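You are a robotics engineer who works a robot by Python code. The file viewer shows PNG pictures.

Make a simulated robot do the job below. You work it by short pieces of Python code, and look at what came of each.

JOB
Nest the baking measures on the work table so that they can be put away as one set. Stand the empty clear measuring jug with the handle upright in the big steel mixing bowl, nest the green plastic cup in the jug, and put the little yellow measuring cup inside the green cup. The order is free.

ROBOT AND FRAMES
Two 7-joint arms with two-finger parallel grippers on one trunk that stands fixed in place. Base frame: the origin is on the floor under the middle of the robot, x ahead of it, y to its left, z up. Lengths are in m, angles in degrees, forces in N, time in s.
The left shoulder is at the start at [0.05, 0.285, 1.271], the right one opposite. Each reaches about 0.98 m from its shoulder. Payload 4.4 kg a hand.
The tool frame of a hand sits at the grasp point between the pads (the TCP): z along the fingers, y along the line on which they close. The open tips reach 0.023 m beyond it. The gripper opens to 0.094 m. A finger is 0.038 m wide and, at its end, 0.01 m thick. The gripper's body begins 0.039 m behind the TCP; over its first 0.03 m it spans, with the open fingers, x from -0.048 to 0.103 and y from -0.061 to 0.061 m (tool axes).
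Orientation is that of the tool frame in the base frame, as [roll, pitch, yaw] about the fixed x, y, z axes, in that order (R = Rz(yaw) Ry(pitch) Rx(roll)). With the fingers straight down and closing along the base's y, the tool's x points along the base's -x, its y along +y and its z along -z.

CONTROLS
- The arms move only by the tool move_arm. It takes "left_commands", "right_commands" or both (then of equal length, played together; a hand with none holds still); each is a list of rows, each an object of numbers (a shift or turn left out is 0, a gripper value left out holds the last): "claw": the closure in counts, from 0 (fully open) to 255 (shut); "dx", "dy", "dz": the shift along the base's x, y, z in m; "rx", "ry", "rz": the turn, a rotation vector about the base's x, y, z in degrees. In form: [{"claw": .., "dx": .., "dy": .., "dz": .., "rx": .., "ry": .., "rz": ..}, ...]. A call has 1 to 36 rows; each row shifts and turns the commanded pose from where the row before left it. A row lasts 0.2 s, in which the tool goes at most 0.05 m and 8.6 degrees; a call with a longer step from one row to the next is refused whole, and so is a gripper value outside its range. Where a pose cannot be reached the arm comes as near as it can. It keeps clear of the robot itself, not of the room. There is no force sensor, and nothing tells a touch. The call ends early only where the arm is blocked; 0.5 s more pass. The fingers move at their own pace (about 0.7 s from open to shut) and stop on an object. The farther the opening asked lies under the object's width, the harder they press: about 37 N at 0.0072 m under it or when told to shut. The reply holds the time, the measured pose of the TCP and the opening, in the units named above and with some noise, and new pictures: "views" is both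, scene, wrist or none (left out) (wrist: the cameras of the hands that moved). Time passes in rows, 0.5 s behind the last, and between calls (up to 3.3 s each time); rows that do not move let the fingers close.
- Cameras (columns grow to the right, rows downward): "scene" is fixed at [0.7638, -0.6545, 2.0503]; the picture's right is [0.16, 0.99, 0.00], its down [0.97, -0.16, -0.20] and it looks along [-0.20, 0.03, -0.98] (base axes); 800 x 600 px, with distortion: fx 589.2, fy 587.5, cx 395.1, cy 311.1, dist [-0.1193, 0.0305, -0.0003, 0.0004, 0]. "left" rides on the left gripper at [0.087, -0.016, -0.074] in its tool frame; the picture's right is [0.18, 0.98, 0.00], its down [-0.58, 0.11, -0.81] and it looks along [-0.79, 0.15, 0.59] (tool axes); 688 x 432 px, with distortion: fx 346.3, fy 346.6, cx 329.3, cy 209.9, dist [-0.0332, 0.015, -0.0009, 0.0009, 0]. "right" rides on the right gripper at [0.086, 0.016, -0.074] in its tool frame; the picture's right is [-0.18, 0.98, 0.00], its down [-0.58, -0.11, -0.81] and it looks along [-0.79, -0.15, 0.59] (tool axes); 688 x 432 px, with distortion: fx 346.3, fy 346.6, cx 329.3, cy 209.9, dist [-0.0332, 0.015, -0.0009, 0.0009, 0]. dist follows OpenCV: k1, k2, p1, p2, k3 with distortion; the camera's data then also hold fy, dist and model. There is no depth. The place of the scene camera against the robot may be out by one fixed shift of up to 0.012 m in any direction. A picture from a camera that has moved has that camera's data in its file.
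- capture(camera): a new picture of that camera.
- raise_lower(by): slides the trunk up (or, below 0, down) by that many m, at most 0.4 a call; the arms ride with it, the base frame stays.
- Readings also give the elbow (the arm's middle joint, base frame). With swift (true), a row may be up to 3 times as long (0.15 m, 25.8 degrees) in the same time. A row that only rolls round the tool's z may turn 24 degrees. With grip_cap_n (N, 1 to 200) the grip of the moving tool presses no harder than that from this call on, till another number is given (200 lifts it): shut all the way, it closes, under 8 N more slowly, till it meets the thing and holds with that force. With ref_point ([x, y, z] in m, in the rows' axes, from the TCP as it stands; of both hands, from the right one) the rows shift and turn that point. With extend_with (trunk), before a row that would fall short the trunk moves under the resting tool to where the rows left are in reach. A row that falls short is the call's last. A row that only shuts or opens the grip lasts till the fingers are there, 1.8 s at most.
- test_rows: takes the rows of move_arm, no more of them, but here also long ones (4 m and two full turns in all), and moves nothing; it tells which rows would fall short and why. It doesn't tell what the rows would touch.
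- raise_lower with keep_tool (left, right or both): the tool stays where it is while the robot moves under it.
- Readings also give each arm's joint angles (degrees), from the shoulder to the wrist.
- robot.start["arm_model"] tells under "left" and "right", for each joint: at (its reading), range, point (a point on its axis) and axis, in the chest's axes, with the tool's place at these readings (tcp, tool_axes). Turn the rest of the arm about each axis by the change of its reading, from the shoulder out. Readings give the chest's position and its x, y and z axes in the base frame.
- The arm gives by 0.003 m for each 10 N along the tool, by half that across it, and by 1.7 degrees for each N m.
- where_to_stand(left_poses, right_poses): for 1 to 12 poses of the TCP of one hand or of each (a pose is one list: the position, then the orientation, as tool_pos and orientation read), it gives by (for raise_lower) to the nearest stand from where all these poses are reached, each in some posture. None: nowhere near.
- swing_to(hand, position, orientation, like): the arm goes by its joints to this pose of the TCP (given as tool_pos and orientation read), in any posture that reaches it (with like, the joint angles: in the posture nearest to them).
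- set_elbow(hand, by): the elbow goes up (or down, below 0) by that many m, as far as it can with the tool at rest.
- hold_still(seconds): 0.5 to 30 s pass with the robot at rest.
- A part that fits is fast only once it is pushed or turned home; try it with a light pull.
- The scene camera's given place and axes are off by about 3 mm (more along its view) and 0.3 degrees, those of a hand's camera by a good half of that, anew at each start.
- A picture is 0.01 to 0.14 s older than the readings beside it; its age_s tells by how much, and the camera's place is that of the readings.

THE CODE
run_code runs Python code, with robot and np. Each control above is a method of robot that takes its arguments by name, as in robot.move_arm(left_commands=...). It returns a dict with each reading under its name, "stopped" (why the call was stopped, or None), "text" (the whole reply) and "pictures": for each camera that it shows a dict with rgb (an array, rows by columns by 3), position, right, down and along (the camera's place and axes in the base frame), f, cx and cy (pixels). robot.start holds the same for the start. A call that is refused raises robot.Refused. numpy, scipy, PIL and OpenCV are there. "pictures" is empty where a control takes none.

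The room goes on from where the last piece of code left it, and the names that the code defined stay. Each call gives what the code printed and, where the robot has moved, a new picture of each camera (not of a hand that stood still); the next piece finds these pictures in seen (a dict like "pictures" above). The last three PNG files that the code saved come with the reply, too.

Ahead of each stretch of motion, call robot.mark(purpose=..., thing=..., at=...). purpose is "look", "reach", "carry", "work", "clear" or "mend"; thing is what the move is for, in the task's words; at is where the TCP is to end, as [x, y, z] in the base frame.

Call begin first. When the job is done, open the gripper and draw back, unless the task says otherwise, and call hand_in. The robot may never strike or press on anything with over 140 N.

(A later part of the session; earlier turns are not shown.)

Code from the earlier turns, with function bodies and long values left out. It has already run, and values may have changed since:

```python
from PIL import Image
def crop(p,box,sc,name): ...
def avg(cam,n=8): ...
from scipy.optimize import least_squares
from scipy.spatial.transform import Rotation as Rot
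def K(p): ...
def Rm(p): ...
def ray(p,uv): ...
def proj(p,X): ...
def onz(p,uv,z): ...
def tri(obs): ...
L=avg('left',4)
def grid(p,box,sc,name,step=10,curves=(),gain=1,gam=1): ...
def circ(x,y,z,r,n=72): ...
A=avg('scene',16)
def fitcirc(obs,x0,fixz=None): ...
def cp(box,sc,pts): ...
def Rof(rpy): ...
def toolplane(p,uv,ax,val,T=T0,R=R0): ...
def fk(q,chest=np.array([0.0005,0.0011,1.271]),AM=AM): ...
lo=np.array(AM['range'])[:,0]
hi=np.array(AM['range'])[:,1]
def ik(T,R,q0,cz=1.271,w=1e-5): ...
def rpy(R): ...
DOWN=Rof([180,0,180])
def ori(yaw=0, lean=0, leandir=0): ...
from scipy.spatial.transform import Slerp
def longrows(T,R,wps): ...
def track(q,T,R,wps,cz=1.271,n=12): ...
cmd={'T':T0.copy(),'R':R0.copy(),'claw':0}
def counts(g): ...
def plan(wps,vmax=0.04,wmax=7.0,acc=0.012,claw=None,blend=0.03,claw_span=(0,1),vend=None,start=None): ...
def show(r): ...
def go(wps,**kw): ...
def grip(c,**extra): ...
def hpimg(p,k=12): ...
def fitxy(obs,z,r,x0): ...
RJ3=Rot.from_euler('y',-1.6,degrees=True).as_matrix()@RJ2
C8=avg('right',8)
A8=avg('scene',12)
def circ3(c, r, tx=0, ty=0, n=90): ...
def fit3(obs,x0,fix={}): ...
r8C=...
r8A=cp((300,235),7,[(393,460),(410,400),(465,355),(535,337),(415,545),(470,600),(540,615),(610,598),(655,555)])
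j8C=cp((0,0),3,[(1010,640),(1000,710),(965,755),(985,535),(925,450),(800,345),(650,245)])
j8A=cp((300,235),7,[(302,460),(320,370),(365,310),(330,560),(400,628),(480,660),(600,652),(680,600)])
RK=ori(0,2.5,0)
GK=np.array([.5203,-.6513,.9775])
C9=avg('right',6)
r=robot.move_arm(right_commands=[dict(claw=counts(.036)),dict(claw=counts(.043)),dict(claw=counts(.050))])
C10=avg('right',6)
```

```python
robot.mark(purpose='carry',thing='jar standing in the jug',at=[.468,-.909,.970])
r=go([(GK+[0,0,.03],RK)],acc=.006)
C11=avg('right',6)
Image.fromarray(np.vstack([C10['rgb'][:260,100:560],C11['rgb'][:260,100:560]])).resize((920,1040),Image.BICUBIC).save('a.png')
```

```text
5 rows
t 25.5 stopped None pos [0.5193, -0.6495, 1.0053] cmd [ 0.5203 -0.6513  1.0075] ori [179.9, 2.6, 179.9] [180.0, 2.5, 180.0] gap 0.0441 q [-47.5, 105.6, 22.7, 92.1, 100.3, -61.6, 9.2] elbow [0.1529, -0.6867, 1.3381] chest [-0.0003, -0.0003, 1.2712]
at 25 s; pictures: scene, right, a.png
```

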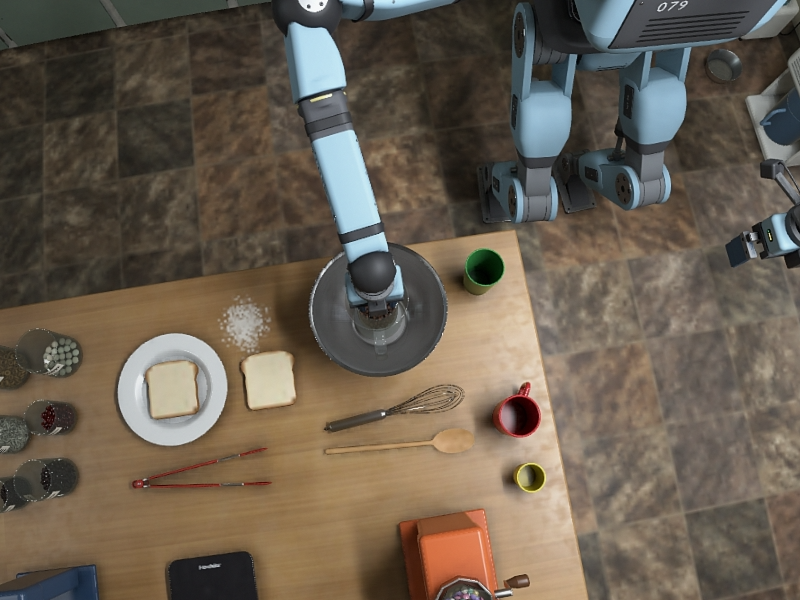

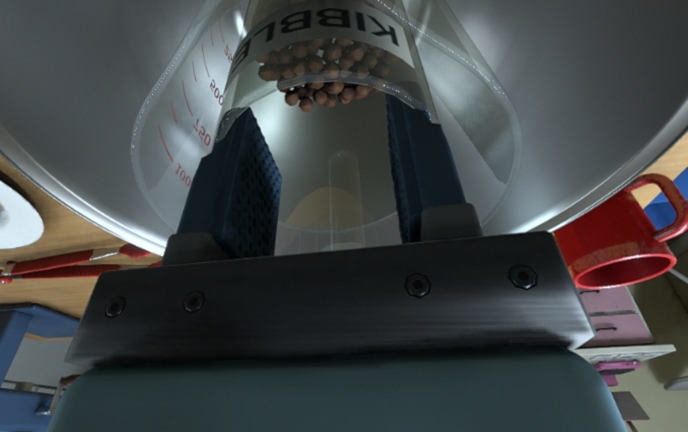

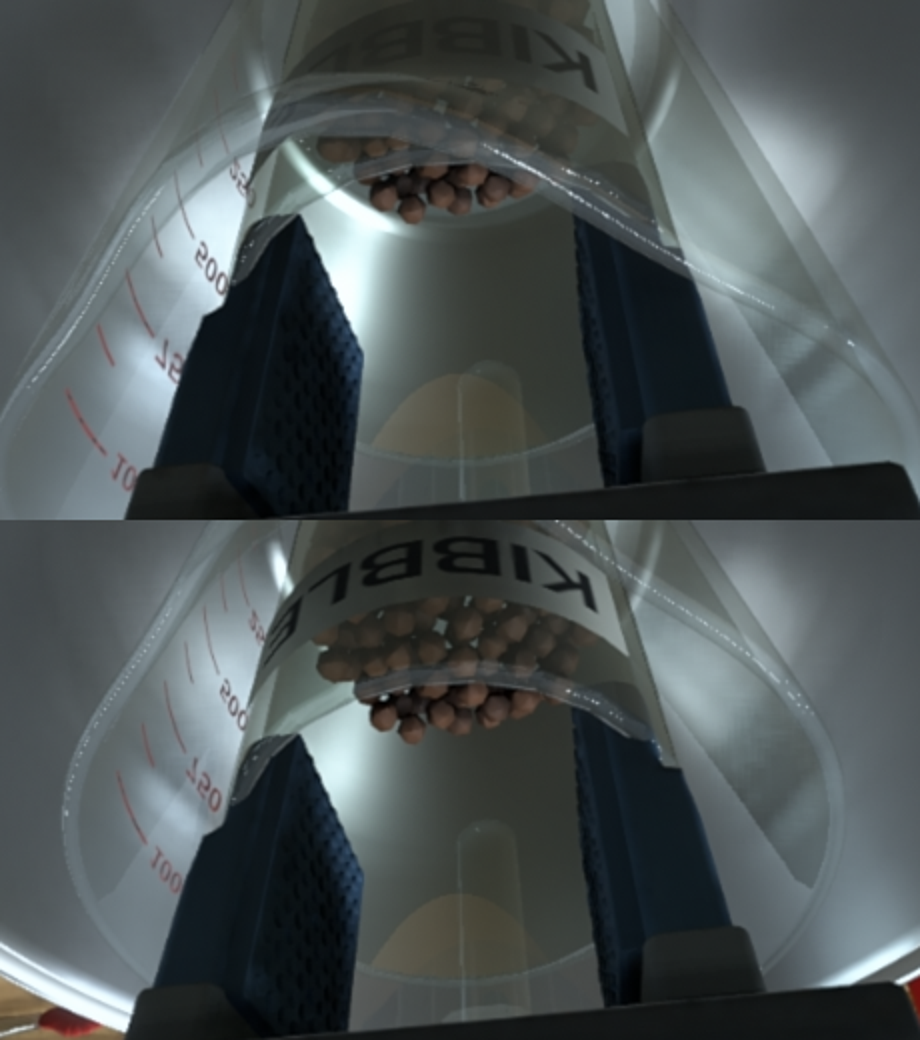

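```python
PK=np.array([.469,-.909,.968])
wps=[((.519,-.652,1.152),ori(0,.8,0)),((PK[0],PK[1],1.14),DOWN),(PK+[0,0,.008],DOWN)]
kw=dict(vmax=.033,acc=.008,vend=.005,blend=[.025,.07])
rows,poses=plan(wps,**kw); t=robot.test_rows(right_commands=rows); print(t['text'])
if 'would fall short' not in t['text']:
    robot.mark(purpose='carry',thing='jar from the jug',at=list(PK))
    r=go(wps,**kw)
    C12=avg('right',6); A12=avg('scene',10)
    Image.fromarray(np.vstack([C11['rgb'][:260,100:560],C12['rgb'][:260,100:560]])).resize((920,1040),Image.BICUBIC).save('a.png')
    grid(A12,(300,235,460,385),7,'b.png',gain=1.4,curves=[(circ(.5309,-.65,.9842,.1301,150),(0,255,0)),(circ3((.521,-.652,1.011),.0586,-2.8),(255,0,0))])
```

```text
every row is in reach
23 rows
t 30.5 stopped None pos [0.4677, -0.9086, 0.9751] cmd [ 0.469 -0.909  0.976] ori [-179.8, -0.1, 180.0] [180.0, 0.0, 180.0] gap 0.0441 q [-66.9, 109.1, 21.0, 49.0, 130.2, -62.4, -36.7] elbow [0.1895, -0.6786, 1.3118] chest [0.0011, -0.0008, 1.2722]
at 31 s; pictures: scene, right, a.png, b.png
```

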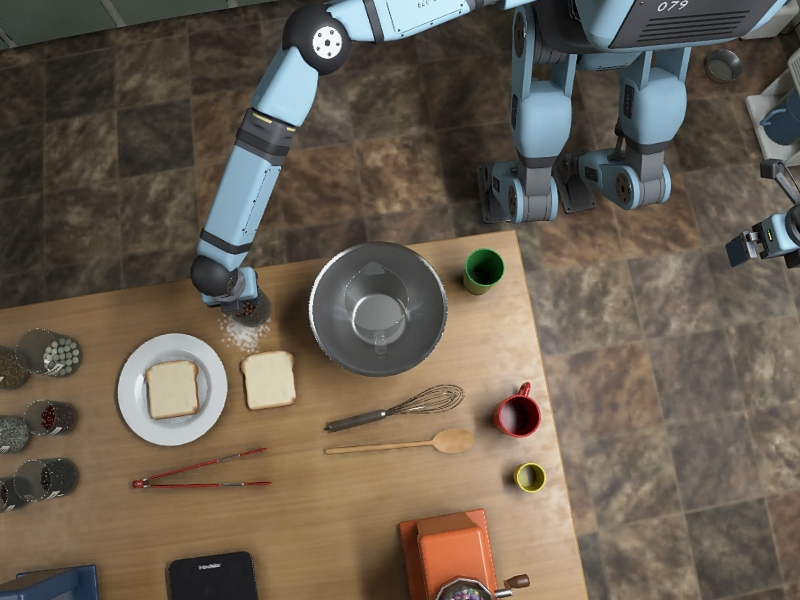

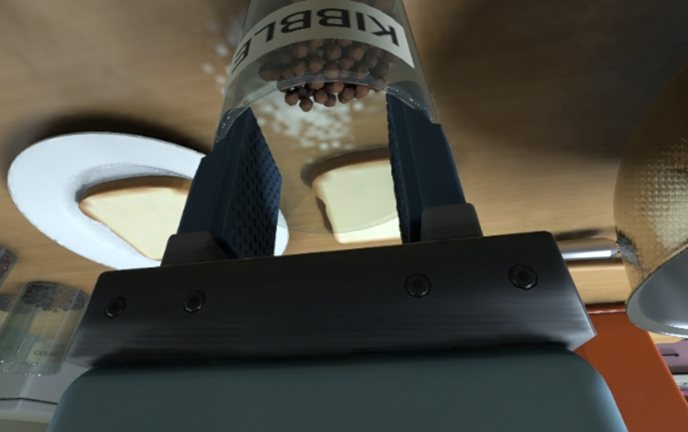

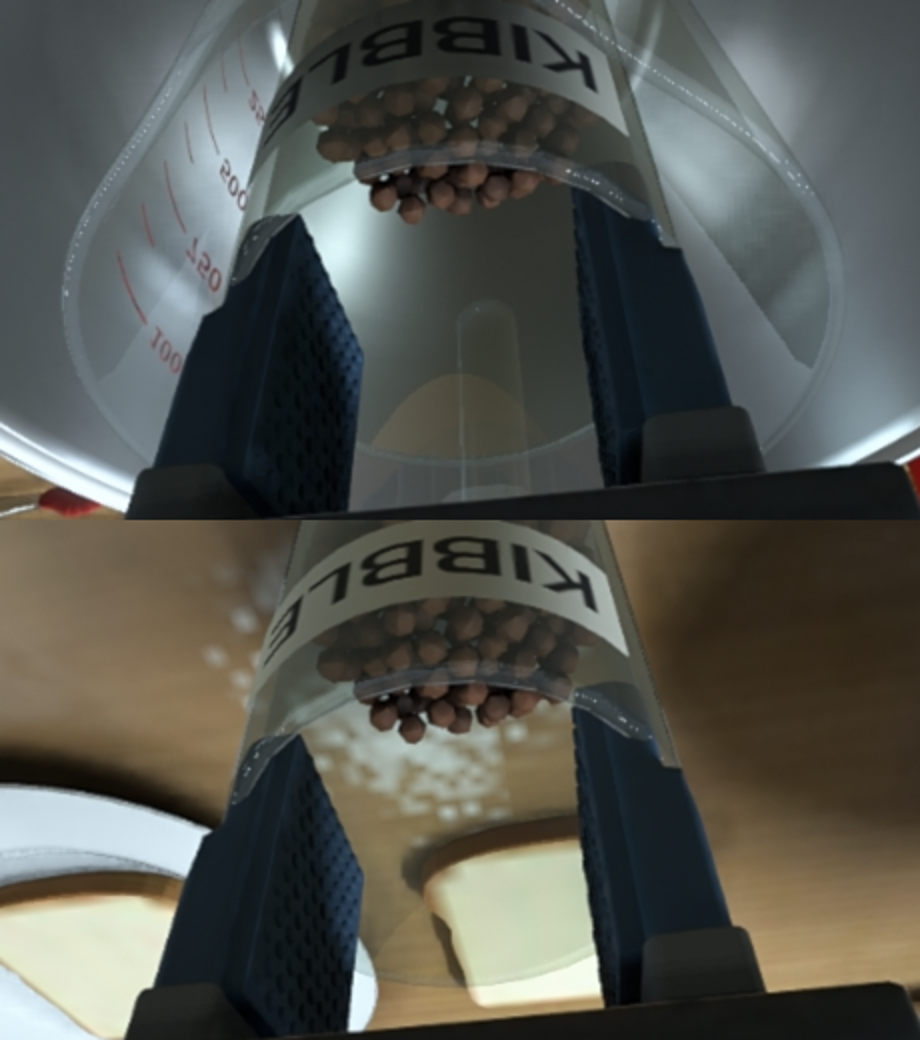

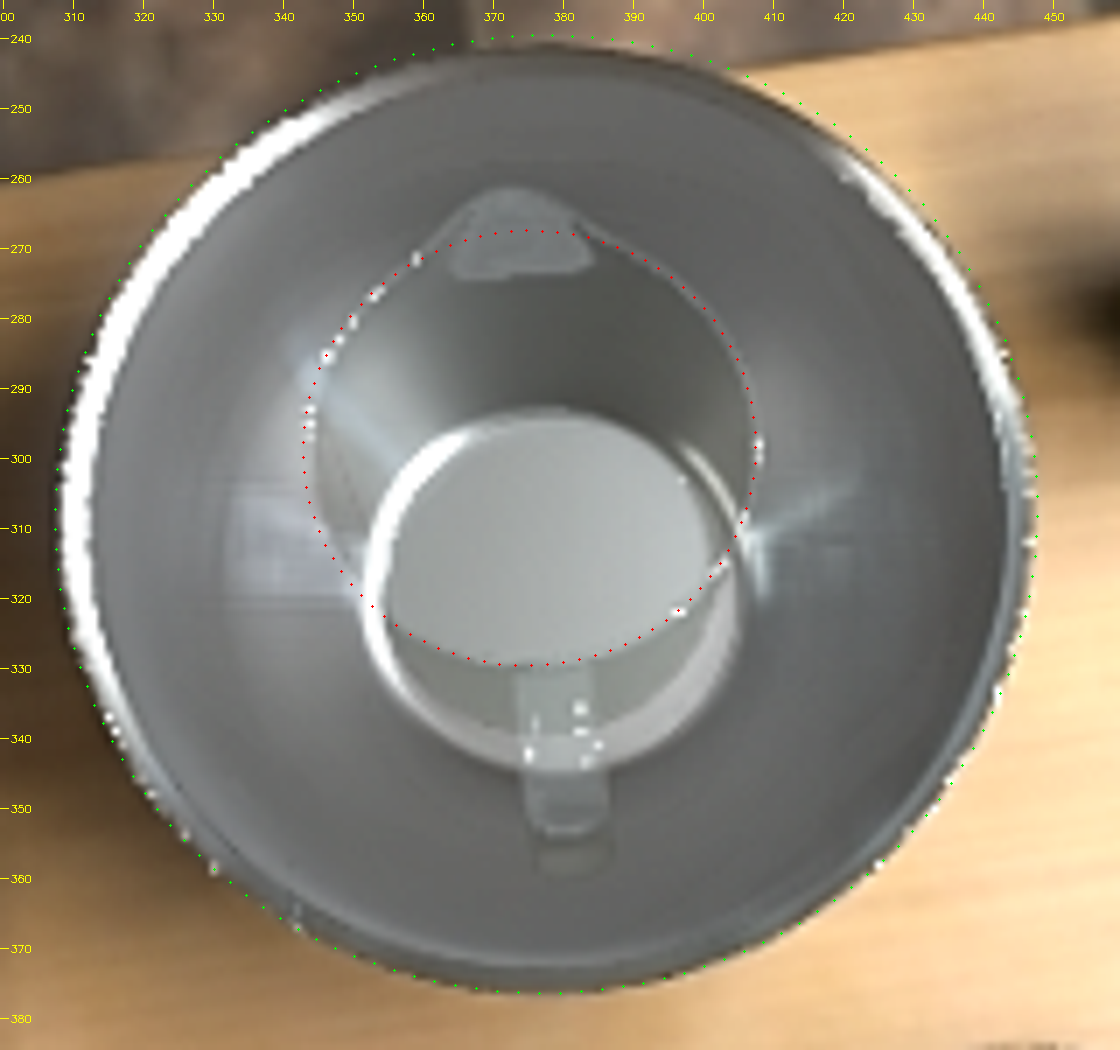

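```python
PK=np.array([.469,-.909,.9675])
kw=dict(acc=.003,vend=.002)
rows,poses=plan([(PK,DOWN)],**kw); t=robot.test_rows(right_commands=rows); print(t['text'])
robot.mark(purpose='carry',thing='jar from the jug',at=list(PK))
r=go([(PK,DOWN)],**kw)
C13=avg('right',6)
Image.fromarray(np.vstack([C12['rgb'][:260,100:560],C13['rgb'][:260,100:560]])).resize((920,1040),Image.BICUBIC).save('a.png')
```

```text
every row is in reach
4 rows
t 31.6 stopped None pos [0.468, -0.9076, 0.9683] cmd [ 0.469  -0.909   0.9675] ori [180.0, 0.3, -179.9] [180.0, 0.0, 180.0] gap 0.0441 q [-66.5, 110.6, 16.3, 48.7, 135.1, -60.6, -38.5] elbow [0.1985, -0.675, 1.3137] chest [-0.0008, 0.0014, 1.2695]
at 32 s; pictures: scene, right, a.png
```

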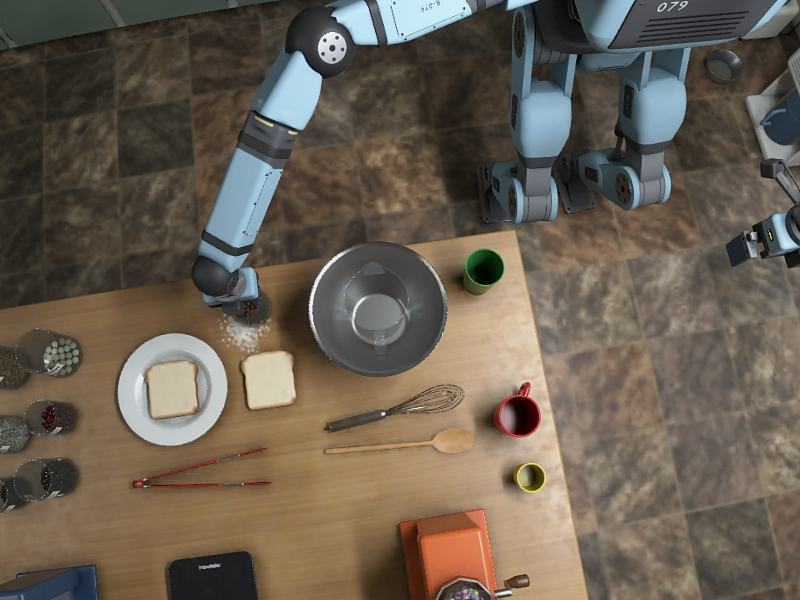

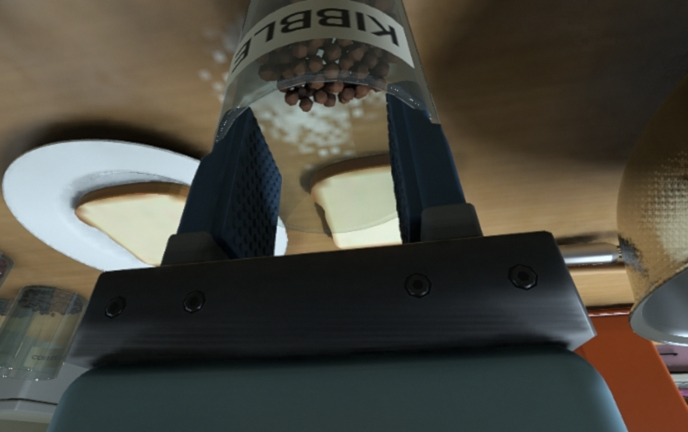

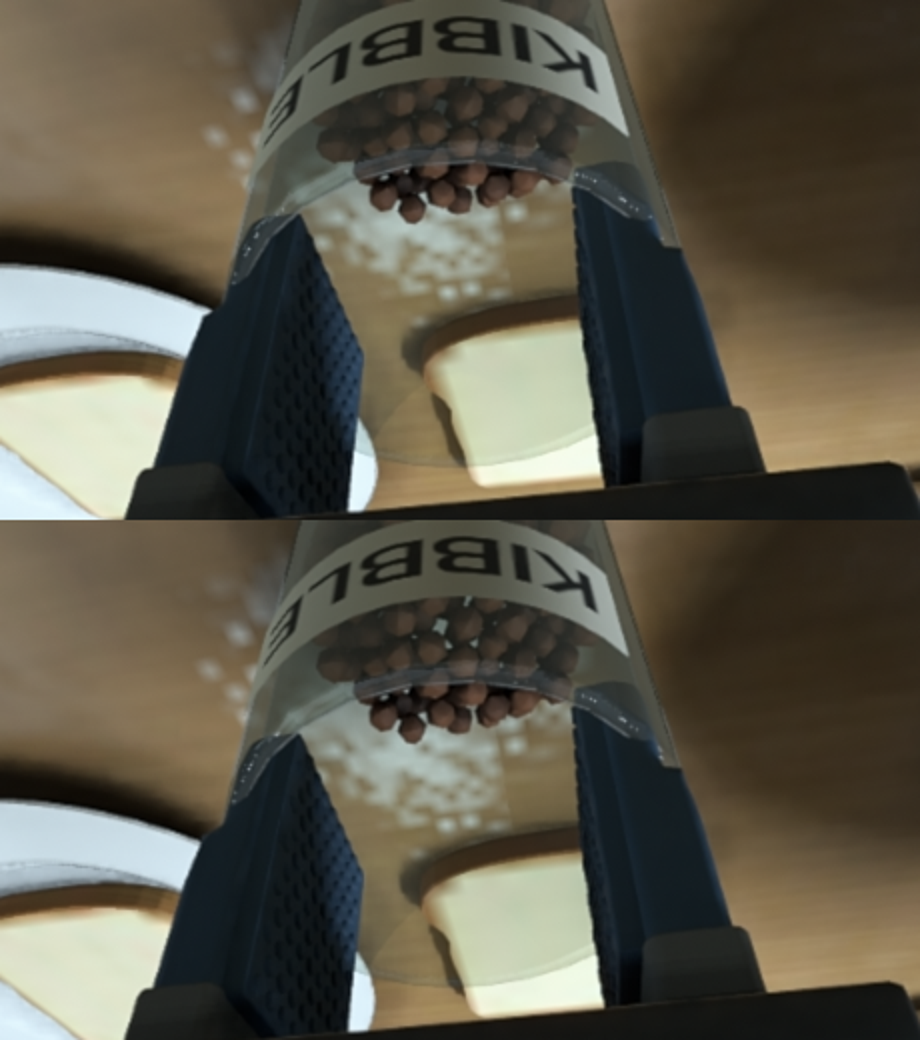

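```python
robot.mark(purpose='clear',thing='jar from the jug',at=list(PK))
r=robot.move_arm(right_commands=[dict(claw=counts(.040)),dict(claw=counts(.026))]); cmd['claw']=counts(.026); show(r)
C14=avg('right',4)
Image.fromarray(np.vstack([C13['rgb'][:260,100:560],C14['rgb'][:260,100:560]])).save('a.png')
Y=np.array([.8905,-.4152,.915])
az=np.degrees(np.arctan2(Y[1]+.285,Y[0]-.05)); print(az)
def ypose(lean,yaw,off=0.0,depth=.017):
    R=ori(yaw,lean,az); tip=Y+[0,0,-depth]-off*np.array([np.cos(np.radians(az)),np.sin(np.radians(az)),0])
    return tip-0.022*R[:,2],R
for yaw in (az-90,az+90):
  for lean,off in ((6,.004),(8,.004),(10,.004),(12,.004),(14,.004),(16,0)):
    p,R=ypose(lean,yaw,off); up=np.array([0,0,.19])
    wps=[(PK+[0,0,.07],DOWN),(p+up+[-.05,.008,.075],R),(p+up+[-.008,0,.04],R),(p+up,R)]
    t=robot.test_rows(right_commands=longrows(cmd['T'],cmd['R'],wps)); print(round(yaw),lean,off,p.round(4),t['text'])
```

```text
t 32.9 stopped None pos [0.4679, -0.909, 0.9668] cmd [ 0.469  -0.909   0.9675] ori [179.9, 0.3, -179.9] [180.0, 0.0, 180.0] gap 0.0261 q [-66.6, 110.6, 16.4, 48.7, 135.2, -60.6, -38.6] elbow [0.1977, -0.6762, 1.3121] chest [-0.0005, 0.0009, 1.2694]
-8.805573788906944
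-99 6 0.004 [ 0.8843 -0.4142  0.9199] right hand would fall short: row 2, 3, 4 (row 2: joint 1, 2 at its end (1 is at the shoulder); short by 0.071 m and 11.0 degrees; no clear posture reaches the last pose from here; it does with the tool turned by [-5.0, -30.0, 0.0] degrees about the base axes; with extend_with the robot looks for a place from which the rows are in reach)
-99 8 0.004 [ 0.8835 -0.4141  0.9198] right hand would fall short: row 2, 3, 4 (row 2: joint 1, 2 at its end (1 is at the shoulder); short by 0.062 m and 10.0 degrees; another posture of the arm reaches the last pose; with extend_with the robot looks for a place from which the rows are in reach)
-99 10 0.004 [ 0.8828 -0.414   0.9197] right hand would fall short: row 2, 3, 4 (row 2: joint 1, 2 at its end (1 is at the shoulder); short by 0.053 m and 8.0 degrees; another posture of the arm reaches the last pose; with extend_with the robot looks for a place from which the rows are in reach)
-99 12 0.004 [ 0.882  -0.4139  0.9195] right hand would fall short: row 2, 3, 4 (row 2: joint 1, 2 at its end (1 is at the shoulder); short by 0.044 m and 7.0 degrees; another posture of the arm reaches the last pose; with extend_with the robot looks for a place from which the rows are in reach)
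-99 14 0.004 [ 0.8813 -0.4138  0.9193] right hand would fall short: row 2, 3, 4 (row 2: joint 1, 2 at its end (1 is at the shoulder); short by 0.036 m and 5.0 degrees; another posture of the arm reaches the last pose; with extend_with the robot looks for a place from which the rows are in reach)
-99 16 0 [ 0.8845 -0.4143  0.9191] right hand would fall short: row 2, 3, 4 (row 2: joint 1, 2 at its end (1 is at the shoulder); short by 0.033 m and 5.0 degrees; another posture of the arm reaches the last pose; with extend_with the robot looks for a place from which the rows are in reach)
81 6 0.004 [ 0.8843 -0.4142  0.9199] right hand would fall short: row 2, 3, 4 (row 2: joint 1, 2 at its end (1 is at the shoulder); short by 0.073 m and 9.0 degrees; no clear posture reaches the last pose from here; it does with the tool turned by [-5.0, -30.0, 0.0] degrees about the base axes; with extend_with the robot looks for a place from which the rows are in reach)
81 8 0.004 [ 0.8835 -0.4141  0.9198] right hand would fall short: row 2, 3, 4 (row 2: joint 1, 2 at its end (1 is at the shoulder); short by 0.063 m and 8.0 degrees; another posture of the arm reaches the last pose; with extend_with the robot looks for a place from which the rows are in reach)
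81 10 0.004 [ 0.8828 -0.414   0.9197] right hand would fall short: row 2, 3, 4 (row 2: joint 1, 2 at its end (1 is at the shoulder); short by 0.055 m and 7.0 degrees; another posture of the arm reaches the last pose; with extend_with the robot looks for a place from which the rows are in reach)
81 12 0.004 [ 0.882  -0.4139  0.9195] right hand would fall short: row 2, 3, 4 (row 2: joint 1, 2 at its end (1 is at the shoulder); short by 0.047 m and 6.0 degrees; another posture of the arm reaches the last pose; with extend_with the robot looks for a place from which the rows are in reach)
81 14 0.004 [ 0.8813 -0.4138  0.9193] right hand would fall short: row 2, 3, 4 (row 2: joint 1, 2 at its end (1 is at the shoulder); short by 0.038 m and 5.0 degrees; another posture of the arm reaches the last pose; with extend_with the robot looks for a place from which the rows are in reach)
81 16 0 [ 0.8845 -0.4143  0.9191] right hand would fall short: row 2, 3, 4 (row 2: joint 1, 2 at its end (1 is at the shoulder); short by 0.035 m and 4.0 degrees; another posture of the arm reaches the last pose; with extend_with the robot looks for a place from which the rows are in reach)
at 33 s; pictures: scene, right, a.png
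```

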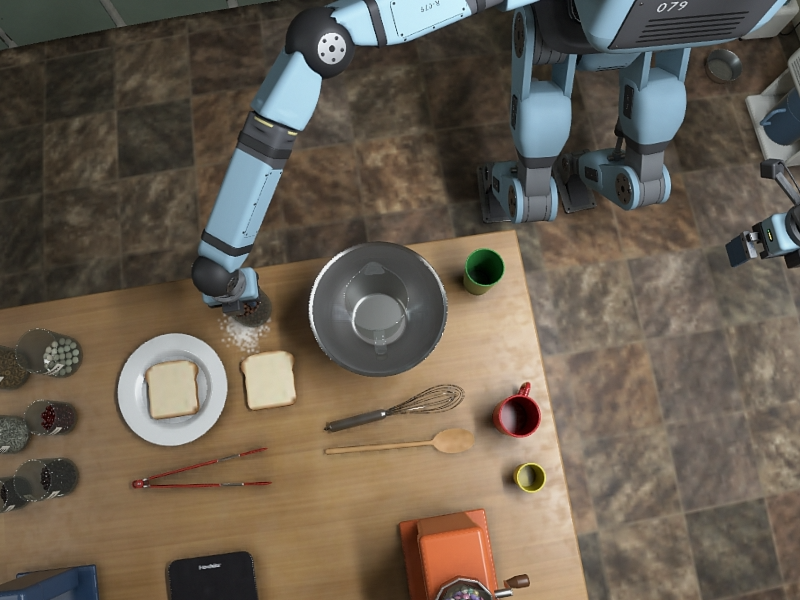

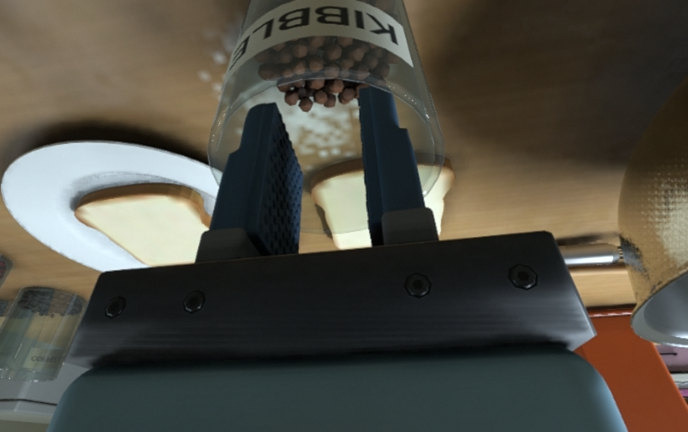

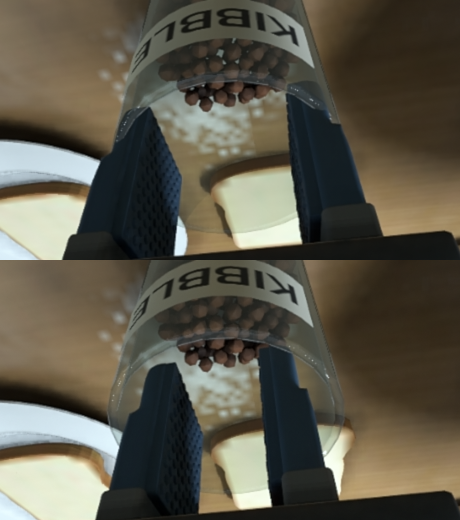

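```python
up=np.array([0,0,.19])
p,RY=ypose(11,az-90,.003)
pre=p+up+[-.045,.007,.075]
qs,_=ik(np.array([.475,-.895,1.12]),DOWN,np.array([-42,105,20,54,112,-78,-32.])); print('qs',qs)
def ikfix(T,R,q0,cz,i,val):
    ch=np.array([0.0005,0.0011,cz])
    def res(q):
        t,r,_=fk(q,ch); return np.r_[t-T,0.2*Rot.from_matrix(r@R.T).as_rotvec(),1e-3*(q[i]-val)]
    s=least_squares(res,np.clip(q0,lo+1e-3,hi-1e-3),bounds=(lo,hi)); return np.round(s.x,1),round(float(np.linalg.norm(s.fun[:6])),4)
for q3 in (-140,-120,-100,-90,-80,-60,-40,-20,0):
    q,e=ikfix(pre,RY,np.array([90,20,q3,30,100,-85,60.]),1.271,2,q3)
    if e>1e-3: print(q3,'no',q,e); continue
    dev=[];tilt=[];zs=[];el=[]
    for s in np.linspace(0,1,21):
        t,r,pts=fk(qs+(q-qs)*s); a=fk(qs)[0]; d=(pre-a)/np.linalg.norm(pre-a); w=t-a; dev.append(np.linalg.norm(w-d*(w@d))); tilt.append(np.degrees(np.arccos(-r[2,2]))); zs.append(t[2]); el.append(pts[3][2])
    print(q3,q,'dev',round(max(dev),3),'tilt',round(max(tilt)),'zmin',round(min(zs),3),'zmax',round(max(zs),3),'elbow',np.round([min(el),el[-1]],2))
for via in ([(.55,-.75,1.2)],[(.5,-.8,1.25)],[(.6,-.7,1.1)],[(.467,-.907,1.1),(.75,-.45,1.15)],[(.45,-.7,1.25)],[(.7,-.7,1.2)]):
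    wps=[(PK+[0,0,.1],DOWN)]+[(v,ori(-50,5,az)) for v in via]+[(pre,RY),(p+up,RY)]
    t=robot.test_rows(right_commands=longrows(cmd['T'],cmd['R'],wps)); print(via,t['text'][:150])
```

```text
qs [-39.8 104.9  19.7  55.6 111.6 -79.6 -28.9]
-140 [ 112.7   24.2 -140.    46.2  129.9  -68.4  107.9] dev 0.362 tilt 35 zmin 0.793 zmax 1.184 elbow [1.12 1.41]
-120 [ 106.6   28.8 -120.    46.2  111.5  -74.8  112. ] dev 0.32 tilt 30 zmin 0.826 zmax 1.184 elbow [1.12 1.37]
-100 [  99.3   31.1 -100.    46.2   94.9  -81.7  113.6] dev 0.289 tilt 26 zmin 0.851 zmax 1.184 elbow [1.12 1.33]
-90 [ 95.5  31.4 -90.   46.2  87.  -85.2 113.7] dev 0.277 tilt 24 zmin 0.861 zmax 1.185 elbow [1.12 1.31]
-80 [ 91.6  31.1 -80.   46.2  79.1 -88.7 113.2] dev 0.269 tilt 22 zmin 0.869 zmax 1.184 elbow [1.11 1.28]
-60 [ 84.3  28.8 -60.   46.2  62.8 -95.3 110.9] dev 0.258 tilt 19 zmin 0.879 zmax 1.185 elbow [1.1  1.24]
-40 [  78.2   24.2  -40.    46.2   45.  -101.4  106.5] dev 0.254 tilt 17 zmin 0.881 zmax 1.185 elbow [1.07 1.21]
-20 [  74.1   17.6  -20.    46.2   25.  -106.    99.7] dev 0.256 tilt 14 zmin 0.877 zmax 1.184 elbow [1.05 1.18]
0 [  72.7    9.6   -0.    46.2    3.  -108.    91.1] dev 0.26 tilt 12 zmin 0.872 zmax 1.185 elbow [1.03 1.17]
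[(0.55, -0.75, 1.2)] right hand would fall short: row 3, 4 (row 3: joint 1, 2 at its end (1 is at the shoulder); short by 0.05 m and 5.0 degrees; another posture of the ar
[(0.5, -0.8, 1.25)] right hand would fall short: row 3, 4 (row 3: joint 1, 2 at its end (1 is at the shoulder); short by 0.048 m and 4.0 degrees; another posture of the a
[(0.6, -0.7, 1.1)] right hand would fall short: row 3, 4 (row 3: joint 1, 2 at its end (1 is at the shoulder); short by 0.055 m and 7.0 degrees; another posture of the a
[(0.467, -0.907, 1.1), (0.75, -0.45, 1.15)] right hand would fall short: row 4, 5 (row 4: joint 1, 2 at its end (1 is at the shoulder); short by 0.051 m and 23.0 degrees; another posture of the 
[(0.45, -0.7, 1.25)] right hand would fall short: row 3, 4 (row 3: joint 1, 2 at its end (1 is at the shoulder); short by 0.043 m and 4.0 degrees; another posture of the a
[(0.7, -0.7, 1.2)] right hand would fall short: row 3, 4 (row 3: joint 1, 2 at its end (1 is at the shoulder); short by 0.07 m and 11.0 degrees; another posture of the a
at 33 s; pictures: scene
```

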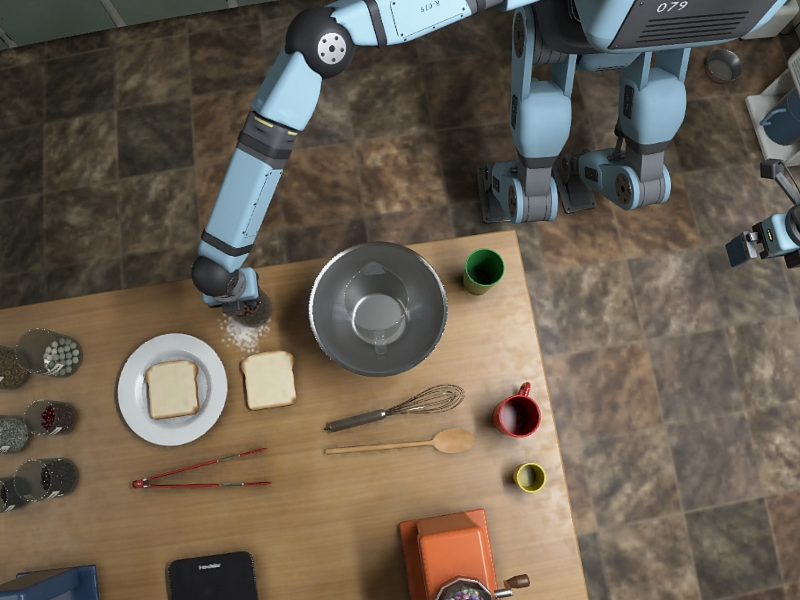

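```python
import itertools,time
t0=time.time(); ok=[]
for v in [(.42,-.825,1.10),(.40,-.85,1.10),(.40,-.78,1.10),(.42,-.7,1.10),(.38,-.8,1.12),(.36,-.8,1.1),(.40,-.7,1.07),(.35,-.85,1.06),(.43,-.8,1.07)]:
  for v2 in ([],[(.6,-.55,1.07)]):
    wps=[(PK+[0,0,.06],DOWN),(v,ori(-15,1,az))]+[(a,ori(-60,6,az)) for a in v2]+[(pre,RY),(p+up,RY)]
    t=robot.test_rows(right_commands=longrows(cmd['T'],cmd['R'],wps)); print(v,v2,t['text'][:130])
print(time.time()-t0)
```

```text
(0.42, -0.825, 1.1) [] right hand would fall short: row 3, 4 (row 3: joint 1, 2 at its end (1 is at the shoulder); short by 0.05 m and 7.0 degrees; anoth
(0.42, -0.825, 1.1) [(0.6, -0.55, 1.07)] right hand would fall short: row 4, 5 (row 4: joint 1, 2 at its end (1 is at the shoulder); short by 0.049 m and 7.0 degrees; anot
(0.4, -0.85, 1.1) [] right hand would fall short: row 3, 4 (row 3: joint 1, 2 at its end (1 is at the shoulder); short by 0.048 m and 6.0 degrees; anot
(0.4, -0.85, 1.1) [(0.6, -0.55, 1.07)] right hand would fall short: row 4, 5 (row 4: joint 1, 2 at its end (1 is at the shoulder); short by 0.048 m and 7.0 degrees; anot
(0.4, -0.78, 1.1) [] right hand would fall short: row 3, 4 (row 3: joint 1, 2 at its end (1 is at the shoulder); short by 0.046 m and 7.0 degrees; anot
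(0.4, -0.78, 1.1) [(0.6, -0.55, 1.07)] right hand would fall short: row 4, 5 (row 4: joint 1, 2 at its end (1 is at the shoulder); short by 0.048 m and 7.0 degrees; anot
(0.42, -0.7, 1.1) [] right hand would fall short: row 3, 4 (row 3: joint 1, 2 at its end (1 is at the shoulder); short by 0.044 m and 7.0 degrees; anot
(0.42, -0.7, 1.1) [(0.6, -0.55, 1.07)] right hand would fall short: row 4, 5 (row 4: joint 1, 2 at its end (1 is at the shoulder); short by 0.048 m and 7.0 degrees; anot
(0.38, -0.8, 1.12) [] right hand would fall short: row 3, 4 (row 3: joint 1, 2 at its end (1 is at the shoulder); short by 0.045 m and 6.0 degrees; anot
(0.38, -0.8, 1.12) [(0.6, -0.55, 1.07)] right hand would fall short: row 4, 5 (row 4: joint 1, 2 at its end (1 is at the shoulder); short by 0.048 m and 7.0 degrees; anot
(0.36, -0.8, 1.1) [] right hand would fall short: row 3, 4 (row 3: joint 1, 2 at its end (1 is at the shoulder); short by 0.044 m and 6.0 degrees; anot
(0.36, -0.8, 1.1) [(0.6, -0.55, 1.07)] right hand would fall short: row 4, 5 (row 4: joint 1, 2 at its end (1 is at the shoulder); short by 0.048 m and 7.0 degrees; anot
(0.4, -0.7, 1.07) [] right hand would fall short: row 3, 4 (row 3: joint 1, 2 at its end (1 is at the shoulder); short by 0.045 m and 7.0 degrees; anot
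(0.4, -0.7, 1.07) [(0.6, -0.55, 1.07)] right hand would fall short: row 4, 5 (row 4: joint 1, 2 at its end (1 is at the shoulder); short by 0.048 m and 7.0 degrees; anot
(0.35, -0.85, 1.06) [] right hand would fall short: row 3, 4 (row 3: joint 1, 2 at its end (1 is at the shoulder); short by 0.047 m and 6.0 degrees; anot
(0.35, -0.85, 1.06) [(0.6, -0.55, 1.07)] right hand would fall short: row 4, 5 (row 4: joint 1, 2 at its end (1 is at the shoulder); short by 0.048 m and 7.0 degrees; anot
(0.43, -0.8, 1.07) [] right hand would fall short: row 3, 4 (row 3: joint 1, 2 at its end (1 is at the shoulder); short by 0.05 m and 7.0 degrees; anoth
(0.43, -0.8, 1.07) [(0.6, -0.55, 1.07)] right hand would fall short: row 4, 5 (row 4: joint 1, 2 at its end (1 is at the shoulder); short by 0.049 m and 7.0 degrees; anot
6.885899782180786
at 33 s; pictures: scene
```

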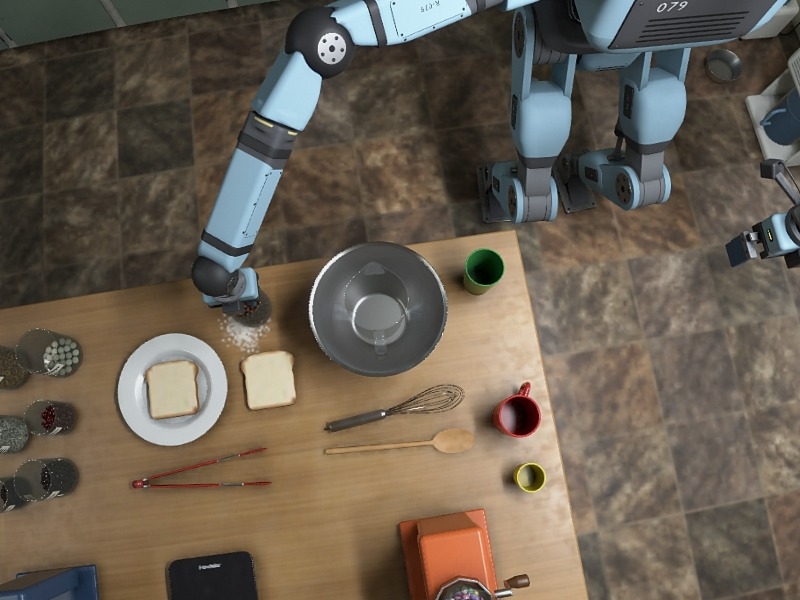

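```python
print('knob',tri([(A,(526,579)),(L,(28,223))]))
print('plate corner',tri([(A,(484.5,509)),(L,(50,198))]))
print('body corner',onz(A,[(480,527),(420,537),(494,590)],1.0),onz(A,[(480,527),(420,537),(494,590)],1.1))
qnow=np.array(r['right_joint angles'])
def track_q(q,T,R,p,r,cz=1.271,n=10):
    sl=Slerp([0,1],Rot.from_matrix([R,r]))
    for s in np.linspace(0,1,n+1)[1:]: q,e=ik(T+(np.array(p)-T)*s,sl(s).as_matrix(),q,cz)
    return q
def evalswing(qa,qb):
    a=fk(qa)[0]; b=fk(qb)[0]; d=(b-a)/np.linalg.norm(b-a); dev=[];zs=[];tl=[]
    for s in np.linspace(0,1,21):
        t,r_,pts=fk(qa+(qb-qa)*s); w=t-a; dev.append(np.linalg.norm(w-d*(w@d))); zs.append(t[2]); tl.append(np.degrees(np.arccos(-r_[2,2])))
    return round(max(dev),3),round(min(zs),3),round(min(a[2],b[2])-min(zs),3),round(max(tl))
for st in [(.47,-.89,1.10),(.47,-.87,1.2),(.47,-.85,1.3),(.47,-.85,1.36)]:
    q1_=track_q(qnow,cmd['T'],DOWN,PK+[0,0,.06],DOWN); qa=track_q(q1_,PK+[0,0,.06],DOWN,st,DOWN); print('start',st,qa)
    for en,Re in [(pre,RY),(np.array([.7,-.55,1.2]),ori(-60,6,az)),(np.array([.55,-.75,1.2]),ori(-30,3,az))]:
        for q3 in (-90,-60,-30):
            qb,e=ikfix(en,Re,np.array([70,40,q3,50,80,-90,60.]),1.271,2,q3)
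            if e<1e-3: print('   ',en.round(2),qb,evalswing(qa,qb))
```

```text
knob (array([ 1.05601963, -0.46721164,  0.97780228]), [array([1.7, 1.2]), array([-1.9, -1.4])])
plate corner (array([ 0.97028382, -0.46794935,  0.9431566 ]), [array([30. , 19.2]), array([-41.5, -26. ])])
body corner [[ 0.94739134 -0.53615583  1.        ]
 [ 0.94678281 -0.64083337  1.        ]
 [ 1.05572787 -0.53100638  1.        ]] [[ 0.92991145 -0.54742348  1.1       ]
 [ 0.92936085 -0.64213458  1.1       ]
 [ 1.02793315 -0.54276432  1.1       ]]
Traceback (most recent call last):
  File "code30", line 5, in <module>
    qnow=np.array(r['right_joint angles'])
                  ~^^^^^^^^^^^^^^^^^^^^^^
IndexError: only integers, slices (`:`), ellipsis (`...`), numpy.newaxis (`None`) and integer or boolean arrays are valid indices
at 33 s; pictures: none, as the robot has not moved
```

```python
qnow=np.array([-66.6,110.6,16.4,48.7,135.2,-60.6,-38.6])
def track_q(q,T,R,p,r,cz=1.271,n=10):
    sl=Slerp([0,1],Rot.from_matrix([R,r]))
    for s in np.linspace(0,1,n+1)[1:]: q,e=ik(T+(np.array(p)-T)*s,sl(s).as_matrix(),q,cz)
    return q
def evalswing(qa,qb):
    a=fk(qa)[0]; b=fk(qb)[0]; d=(b-a)/np.linalg.norm(b-a); dev=[];zs=[];tl=[]
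    for s in np.linspace(0,1,21):
        t,r_,pts=fk(qa+(qb-qa)*s); w=t-a; dev.append(np.linalg.norm(w-d*(w@d))); zs.append(t[2]); tl.append(np.degrees(np.arccos(-r_[2,2])))
    return [float(round(x,3)) for x in (max(dev),min(zs),min(a[2],b[2])-min(zs),max(tl))]
for st in [(.47,-.89,1.10),(.45,-.85,1.2),(.47,-.85,1.3),(.47,-.85,1.36)]:
    q1_=track_q(qnow,cmd['T'],DOWN,PK+[0,0,.06],DOWN); qa=track_q(q1_,PK+[0,0,.06],DOWN,st,DOWN); print('start',st,qa)
    for en,Re in [(pre,RY),(np.array([.7,-.55,1.2]),ori(-60,6,az)),(np.array([.55,-.75,1.2]),ori(-30,3,az))]:
        for q3 in (-90,-60,-30):
            qb,e=ikfix(en,Re,np.array([70,40,q3,50,80,-90,60.]),1.271,2,q3)
            if e<1e-3: print('   ',en.round(2),qb,evalswing(qa,qb))
```

```text
start (0.47, -0.89, 1.1) [-35.4 109.    4.2  57.9 121.7 -72.5 -30.4]
    [ 0.84 -0.41  1.18] [ 95.5  31.4 -90.   46.2  87.  -85.2 113.7] [0.267, 0.856, 0.244, 23.427]
    [ 0.84 -0.41  1.18] [ 84.3  28.8 -60.   46.2  62.8 -95.3 110.9] [0.243, 0.877, 0.223, 18.896]
    [ 0.84 -0.41  1.18] [  75.9   21.1  -30.    46.2   35.3 -103.9  103.4] [0.235, 0.884, 0.216, 14.725]
    [ 0.7  -0.55  1.2 ] [ 98.1  56.9 -90.   70.9  89.6 -92.3  73.9] [0.152, 0.977, 0.123, 17.914]
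    [ 0.7  -0.55  1.2 ] [  80.3   54.2  -60.    70.9   74.5 -103.1   72.4] [0.131, 0.996, 0.104, 14.934]
    [ 0.7  -0.55  1.2 ] [  66.3   45.2  -30.7   70.9   54.4 -115.    66.4] [0.13, 0.995, 0.105, 12.804]
    [ 0.55 -0.75  1.2 ] [100.5  78.5 -90.   73.2  88.8 -97.4  24.5] [0.069, 1.075, 0.025, 9.588]
    [ 0.55 -0.75  1.2 ] [  77.    77.2  -60.    73.2   81.9 -102.7   24.1] [0.06, 1.094, 0.006, 7.524]
    [ 0.55 -0.75  1.2 ] [  56.9   71.8  -30.    73.2   71.  -110.4   22.2] [0.053, 1.1, 0.0, 6.359]
start (0.45, -0.85, 1.2) [ -9.4 112.4 -10.8  69.  118.5 -80.  -23.9]
    [ 0.84 -0.41  1.18] [ 95.5  31.4 -90.   46.2  87.  -85.2 113.7] [0.263, 0.933, 0.252, 21.406]
    [ 0.84 -0.41  1.18] [ 84.3  28.8 -60.   46.2  62.8 -95.3 110.9] [0.239, 0.959, 0.226, 16.091]
    [ 0.84 -0.41  1.18] [  75.9   21.1  -30.    46.2   35.3 -103.9  103.4] [0.226, 0.975, 0.211, 11.559]
    [ 0.7  -0.55  1.2 ] [ 98.1  56.9 -90.   70.9  89.6 -92.3  73.9] [0.167, 1.034, 0.166, 16.221]
    [ 0.7  -0.55  1.2 ] [  80.3   54.2  -60.    70.9   74.5 -103.1   72.4] [0.144, 1.056, 0.144, 12.386]
    [ 0.7  -0.55  1.2 ] [  66.3   45.2  -30.7   70.9   54.4 -115.    66.4] [0.136, 1.063, 0.136, 9.164]
    [ 0.55 -0.75  1.2 ] [100.5  78.5 -90.   73.2  88.8 -97.4  24.5] [0.093, 1.11, 0.09, 9.202]
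    [ 0.55 -0.75  1.2 ] [  77.    77.2  -60.    73.2   81.9 -102.7   24.1] [0.068, 1.134, 0.066, 6.434]
    [ 0.55 -0.75  1.2 ] [  56.9   71.8  -30.    73.2   71.  -110.4   22.2] [0.053, 1.148, 0.052, 4.317]
start (0.47, -0.85, 1.3) [-14.8 118.   -1.3  60.1 122.  -89.3 -26.7]
    [ 0.84 -0.41  1.18] [ 95.5  31.4 -90.   46.2  87.  -85.2 113.7] [0.325, 0.945, 0.24, 23.06]
    [ 0.84 -0.41  1.18] [ 84.3  28.8 -60.   46.2  62.8 -95.3 110.9] [0.307, 0.967, 0.218, 18.081]
    [ 0.84 -0.41  1.18] [  75.9   21.1  -30.    46.2   35.3 -103.9  103.4] [0.299, 0.976, 0.21, 13.772]
    [ 0.7  -0.55  1.2 ] [ 98.1  56.9 -90.   70.9  89.6 -92.3  73.9] [0.225, 1.054, 0.146, 17.371]
    [ 0.7  -0.55  1.2 ] [  80.3   54.2  -60.    70.9   74.5 -103.1   72.4] [0.205, 1.074, 0.127, 13.792]
    [ 0.7  -0.55  1.2 ] [  66.3   45.2  -30.7   70.9   54.4 -115.    66.4] [0.2, 1.077, 0.123, 11.325]
    [ 0.55 -0.75  1.2 ] [100.5  78.5 -90.   73.2  88.8 -97.4  24.5] [0.175, 1.13, 0.07, 10.255]
    [ 0.55 -0.75  1.2 ] [  77.    77.2  -60.    73.2   81.9 -102.7   24.1] [0.146, 1.154, 0.046, 7.383]
    [ 0.55 -0.75  1.2 ] [  56.9   71.8  -30.    73.2   71.  -110.4   22.2] [0.124, 1.167, 0.033, 5.555]
start (0.47, -0.85, 1.36) [-16.1 121.6   1.4  54.3 124.1 -94.8 -29.2]
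    [ 0.84 -0.41  1.18] [ 95.5  31.4 -90.   46.2  87.  -85.2 113.7] [0.365, 0.953, 0.232, 23.751]
    [ 0.84 -0.41  1.18] [ 84.3  28.8 -60.   46.2  62.8 -95.3 110.9] [0.35, 0.971, 0.214, 19.143]
    [ 0.84 -0.41  1.18] [  75.9   21.1  -30.    46.2   35.3 -103.9  103.4] [0.346, 0.976, 0.209, 15.195]
    [ 0.7  -0.55  1.2 ] [ 98.1  56.9 -90.   70.9  89.6 -92.3  73.9] [0.264, 1.062, 0.138, 18.002]
    [ 0.7  -0.55  1.2 ] [  80.3   54.2  -60.    70.9   74.5 -103.1   72.4] [0.245, 1.082, 0.119, 14.684]
    [ 0.7  -0.55  1.2 ] [  66.3   45.2  -30.7   70.9   54.4 -115.    66.4] [0.241, 1.084, 0.116, 12.758]
    [ 0.55 -0.75  1.2 ] [100.5  78.5 -90.   73.2  88.8 -97.4  24.5] [0.214, 1.137, 0.063, 10.977]
    [ 0.55 -0.75  1.2 ] [  77.    77.2  -60.    73.2   81.9 -102.7   24.1] [0.183, 1.161, 0.039, 8.078]
    [ 0.55 -0.75  1.2 ] [  56.9   71.8  -30.    73.2   71.  -110.4   22.2] [0.158, 1.173, 0.027, 6.507]
at 33 s; pictures: none, as the robot has not moved
```

```python
robot.mark(purpose='clear',thing='jar from the jug',at=[.472,-.895,1.10])
res=go([(PK+[0,0,.07],DOWN),((.472,-.895,1.10),DOWN)],claw=counts(.002),claw_span=(.2,1),vmax=.04,acc=.012,vend=.02,blend=.03)
qa=np.array(res['right_joint angles'])
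en=np.array([.56,-.735,1.19]); Re=ori(-32,3,az)
qb,e=ikfix(en,Re,np.array([75,75,-60,73,80,-100,25.]),1.271,2,-62); ev=evalswing(qa,qb); print(qb,e,ev)
if ev[2]<.03:
    robot.mark(purpose='reach',thing='little yellow measuring cup',at=[float(a) for a in en])
    res=robot.swing_to(hand='right',position=[float(a) for a in en],orientation=rpy(Re),like=[float(a) for a in qb])
    cmd['T'],cmd['R']=en,Re; show(res)
    for lean,off in ((8,.004),(9,.004),(10,.004),(11,.004),(12,.003),(13,.003)):
        p,R=ypose(lean,az-90,off)
        wps=[(p+up+[-.03,.005,.06],R),(p+up+[-.005,0,.03],R),(p+up,R),(p+up+[-.012,0.002,.06],R)]
        t=robot.test_rows(right_commands=longrows(cmd['T'],cmd['R'],wps)); print(lean,off,p.round(4),t['text'][:200])
```

```text
6 rows
t 35.3 stopped None pos [0.4707, -0.8935, 1.1018] cmd [ 0.472 -0.895  1.1  ] ori [180.0, 0.2, -179.9] [180.0, 0.0, 180.0] gap 0.0109 q [-36.5, 109.6, 4.0, 56.9, 123.2, -72.2, -31.3] elbow [0.1511, -0.6789, 1.3743] chest [-0.0001, 0.0017, 1.2719]
[  77.5   76.4  -62.    74.2   82.4 -101.4   28.1] 0.0 [0.062, 1.083, 0.017, 8.199]
t 40.6 stopped None pos [0.5602, -0.7345, 1.1902] cmd [ 0.56  -0.735  1.19 ] ori [178.6, 2.5, 148.0] [178.82, 2.76, 147.97] gap 0.0022 q [71.0, 75.6, -54.1, 74.3, 80.5, -102.5, 28.0] elbow [0.1689, -0.6914, 1.2505] chest [0.0005, -0.0, 1.277]
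8 0.004 [ 0.8835 -0.4141  0.9198] every row is in reach
9 0.004 [ 0.8831 -0.4141  0.9197] every row is in reach
10 0.004 [ 0.8828 -0.414   0.9197] every row is in reach
11 0.004 [ 0.8824 -0.4139  0.9196] every row is in reach
12 0.003 [ 0.883  -0.414   0.9195] every row is in reach
13 0.003 [ 0.8826 -0.414   0.9194] every row is in reach
at 41 s; pictures: scene, right
```

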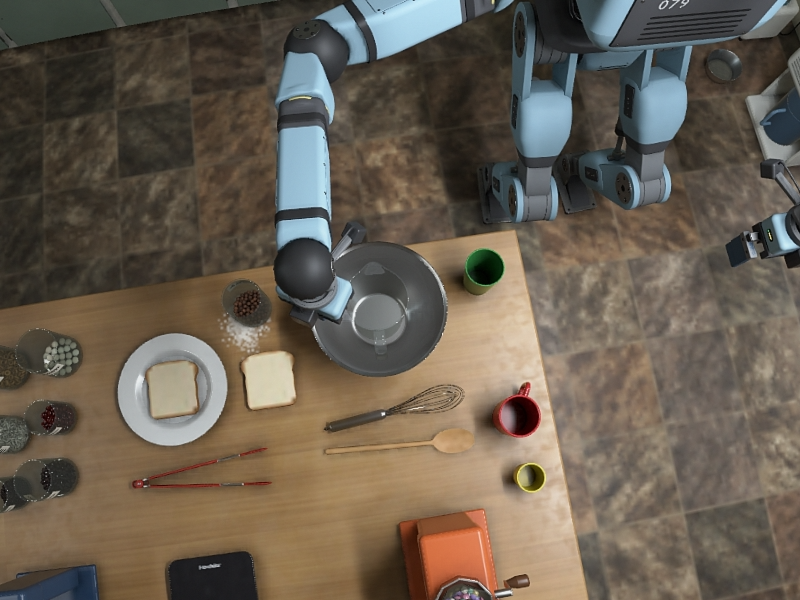

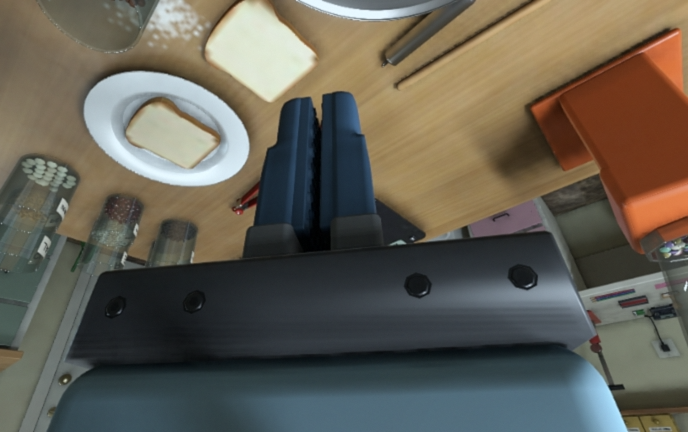

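```python
DZ=0.13
GY,RY=ypose(12,az-90,.0005,.015)
preY=GY-0.045*RY[:,2]
print(GY,preY, ik(GY,RY,np.array([85,15,-60,20,70,-85,105.]),1.275-DZ))
wps=[(preY+[0,0,DZ],RY)]
rows,poses=plan(wps); t=robot.test_rows(right_commands=rows+longrows(preY+[0,0,DZ],RY,[(GY+[0,0,DZ],RY)])); print(t['text'])
if 'every row' in t['text']:
    robot.mark(purpose='reach',thing='little yellow measuring cup',at=[float(a) for a in GY])
    res=go(wps,claw=255)
    if res['right_elbow'][2]-DZ>1.05 and not res['stopped']:
        res=robot.raise_lower(by=-DZ); cmd['T']=cmd['T']-[0,0,DZ]; show(res)
    C15=avg('right',6); A15=avg('scene',4)
    grid(C15,(180,0,480,200),4,'a.png',step=20,curves=[(circ(*Y,.028),(255,0,0))])
```

```text
[ 0.88548575 -0.41442325  0.92151925] [ 0.87624    -0.41299101  0.96553589] (array([ 81.1,  17.9, -65. ,  20.4,  64.3, -77.8,  99.7]), 0.0)
every row is in reach
15 rows
t 44.2 stopped None pos [0.8774, -0.413, 1.0959] cmd [ 0.8762 -0.413   1.0955] ori [167.8, 0.2, 81.4] [168.0, -0.0, 81.19] gap 0.0 q [80.5, 21.2, -56.7, 30.1, 56.7, -84.8, 103.2] elbow [0.4442, -0.4231, 1.2144] chest [0.0002, -0.0005, 1.2732]
t 46.6 stopped None pos [0.8768, -0.412, 0.966] cmd [ 0.8762 -0.413   0.9655] ori [167.8, 0.2, 81.4] [168.0, -0.0, 81.19] gap 0.0 q [81.1, 21.4, -58.8, 30.0, 58.6, -84.4, 103.4] elbow [0.4426, -0.4205, 1.092] chest [-0.0005, -0.0008, 1.1415]
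at 47 s; pictures: scene, right, left, a.png
```

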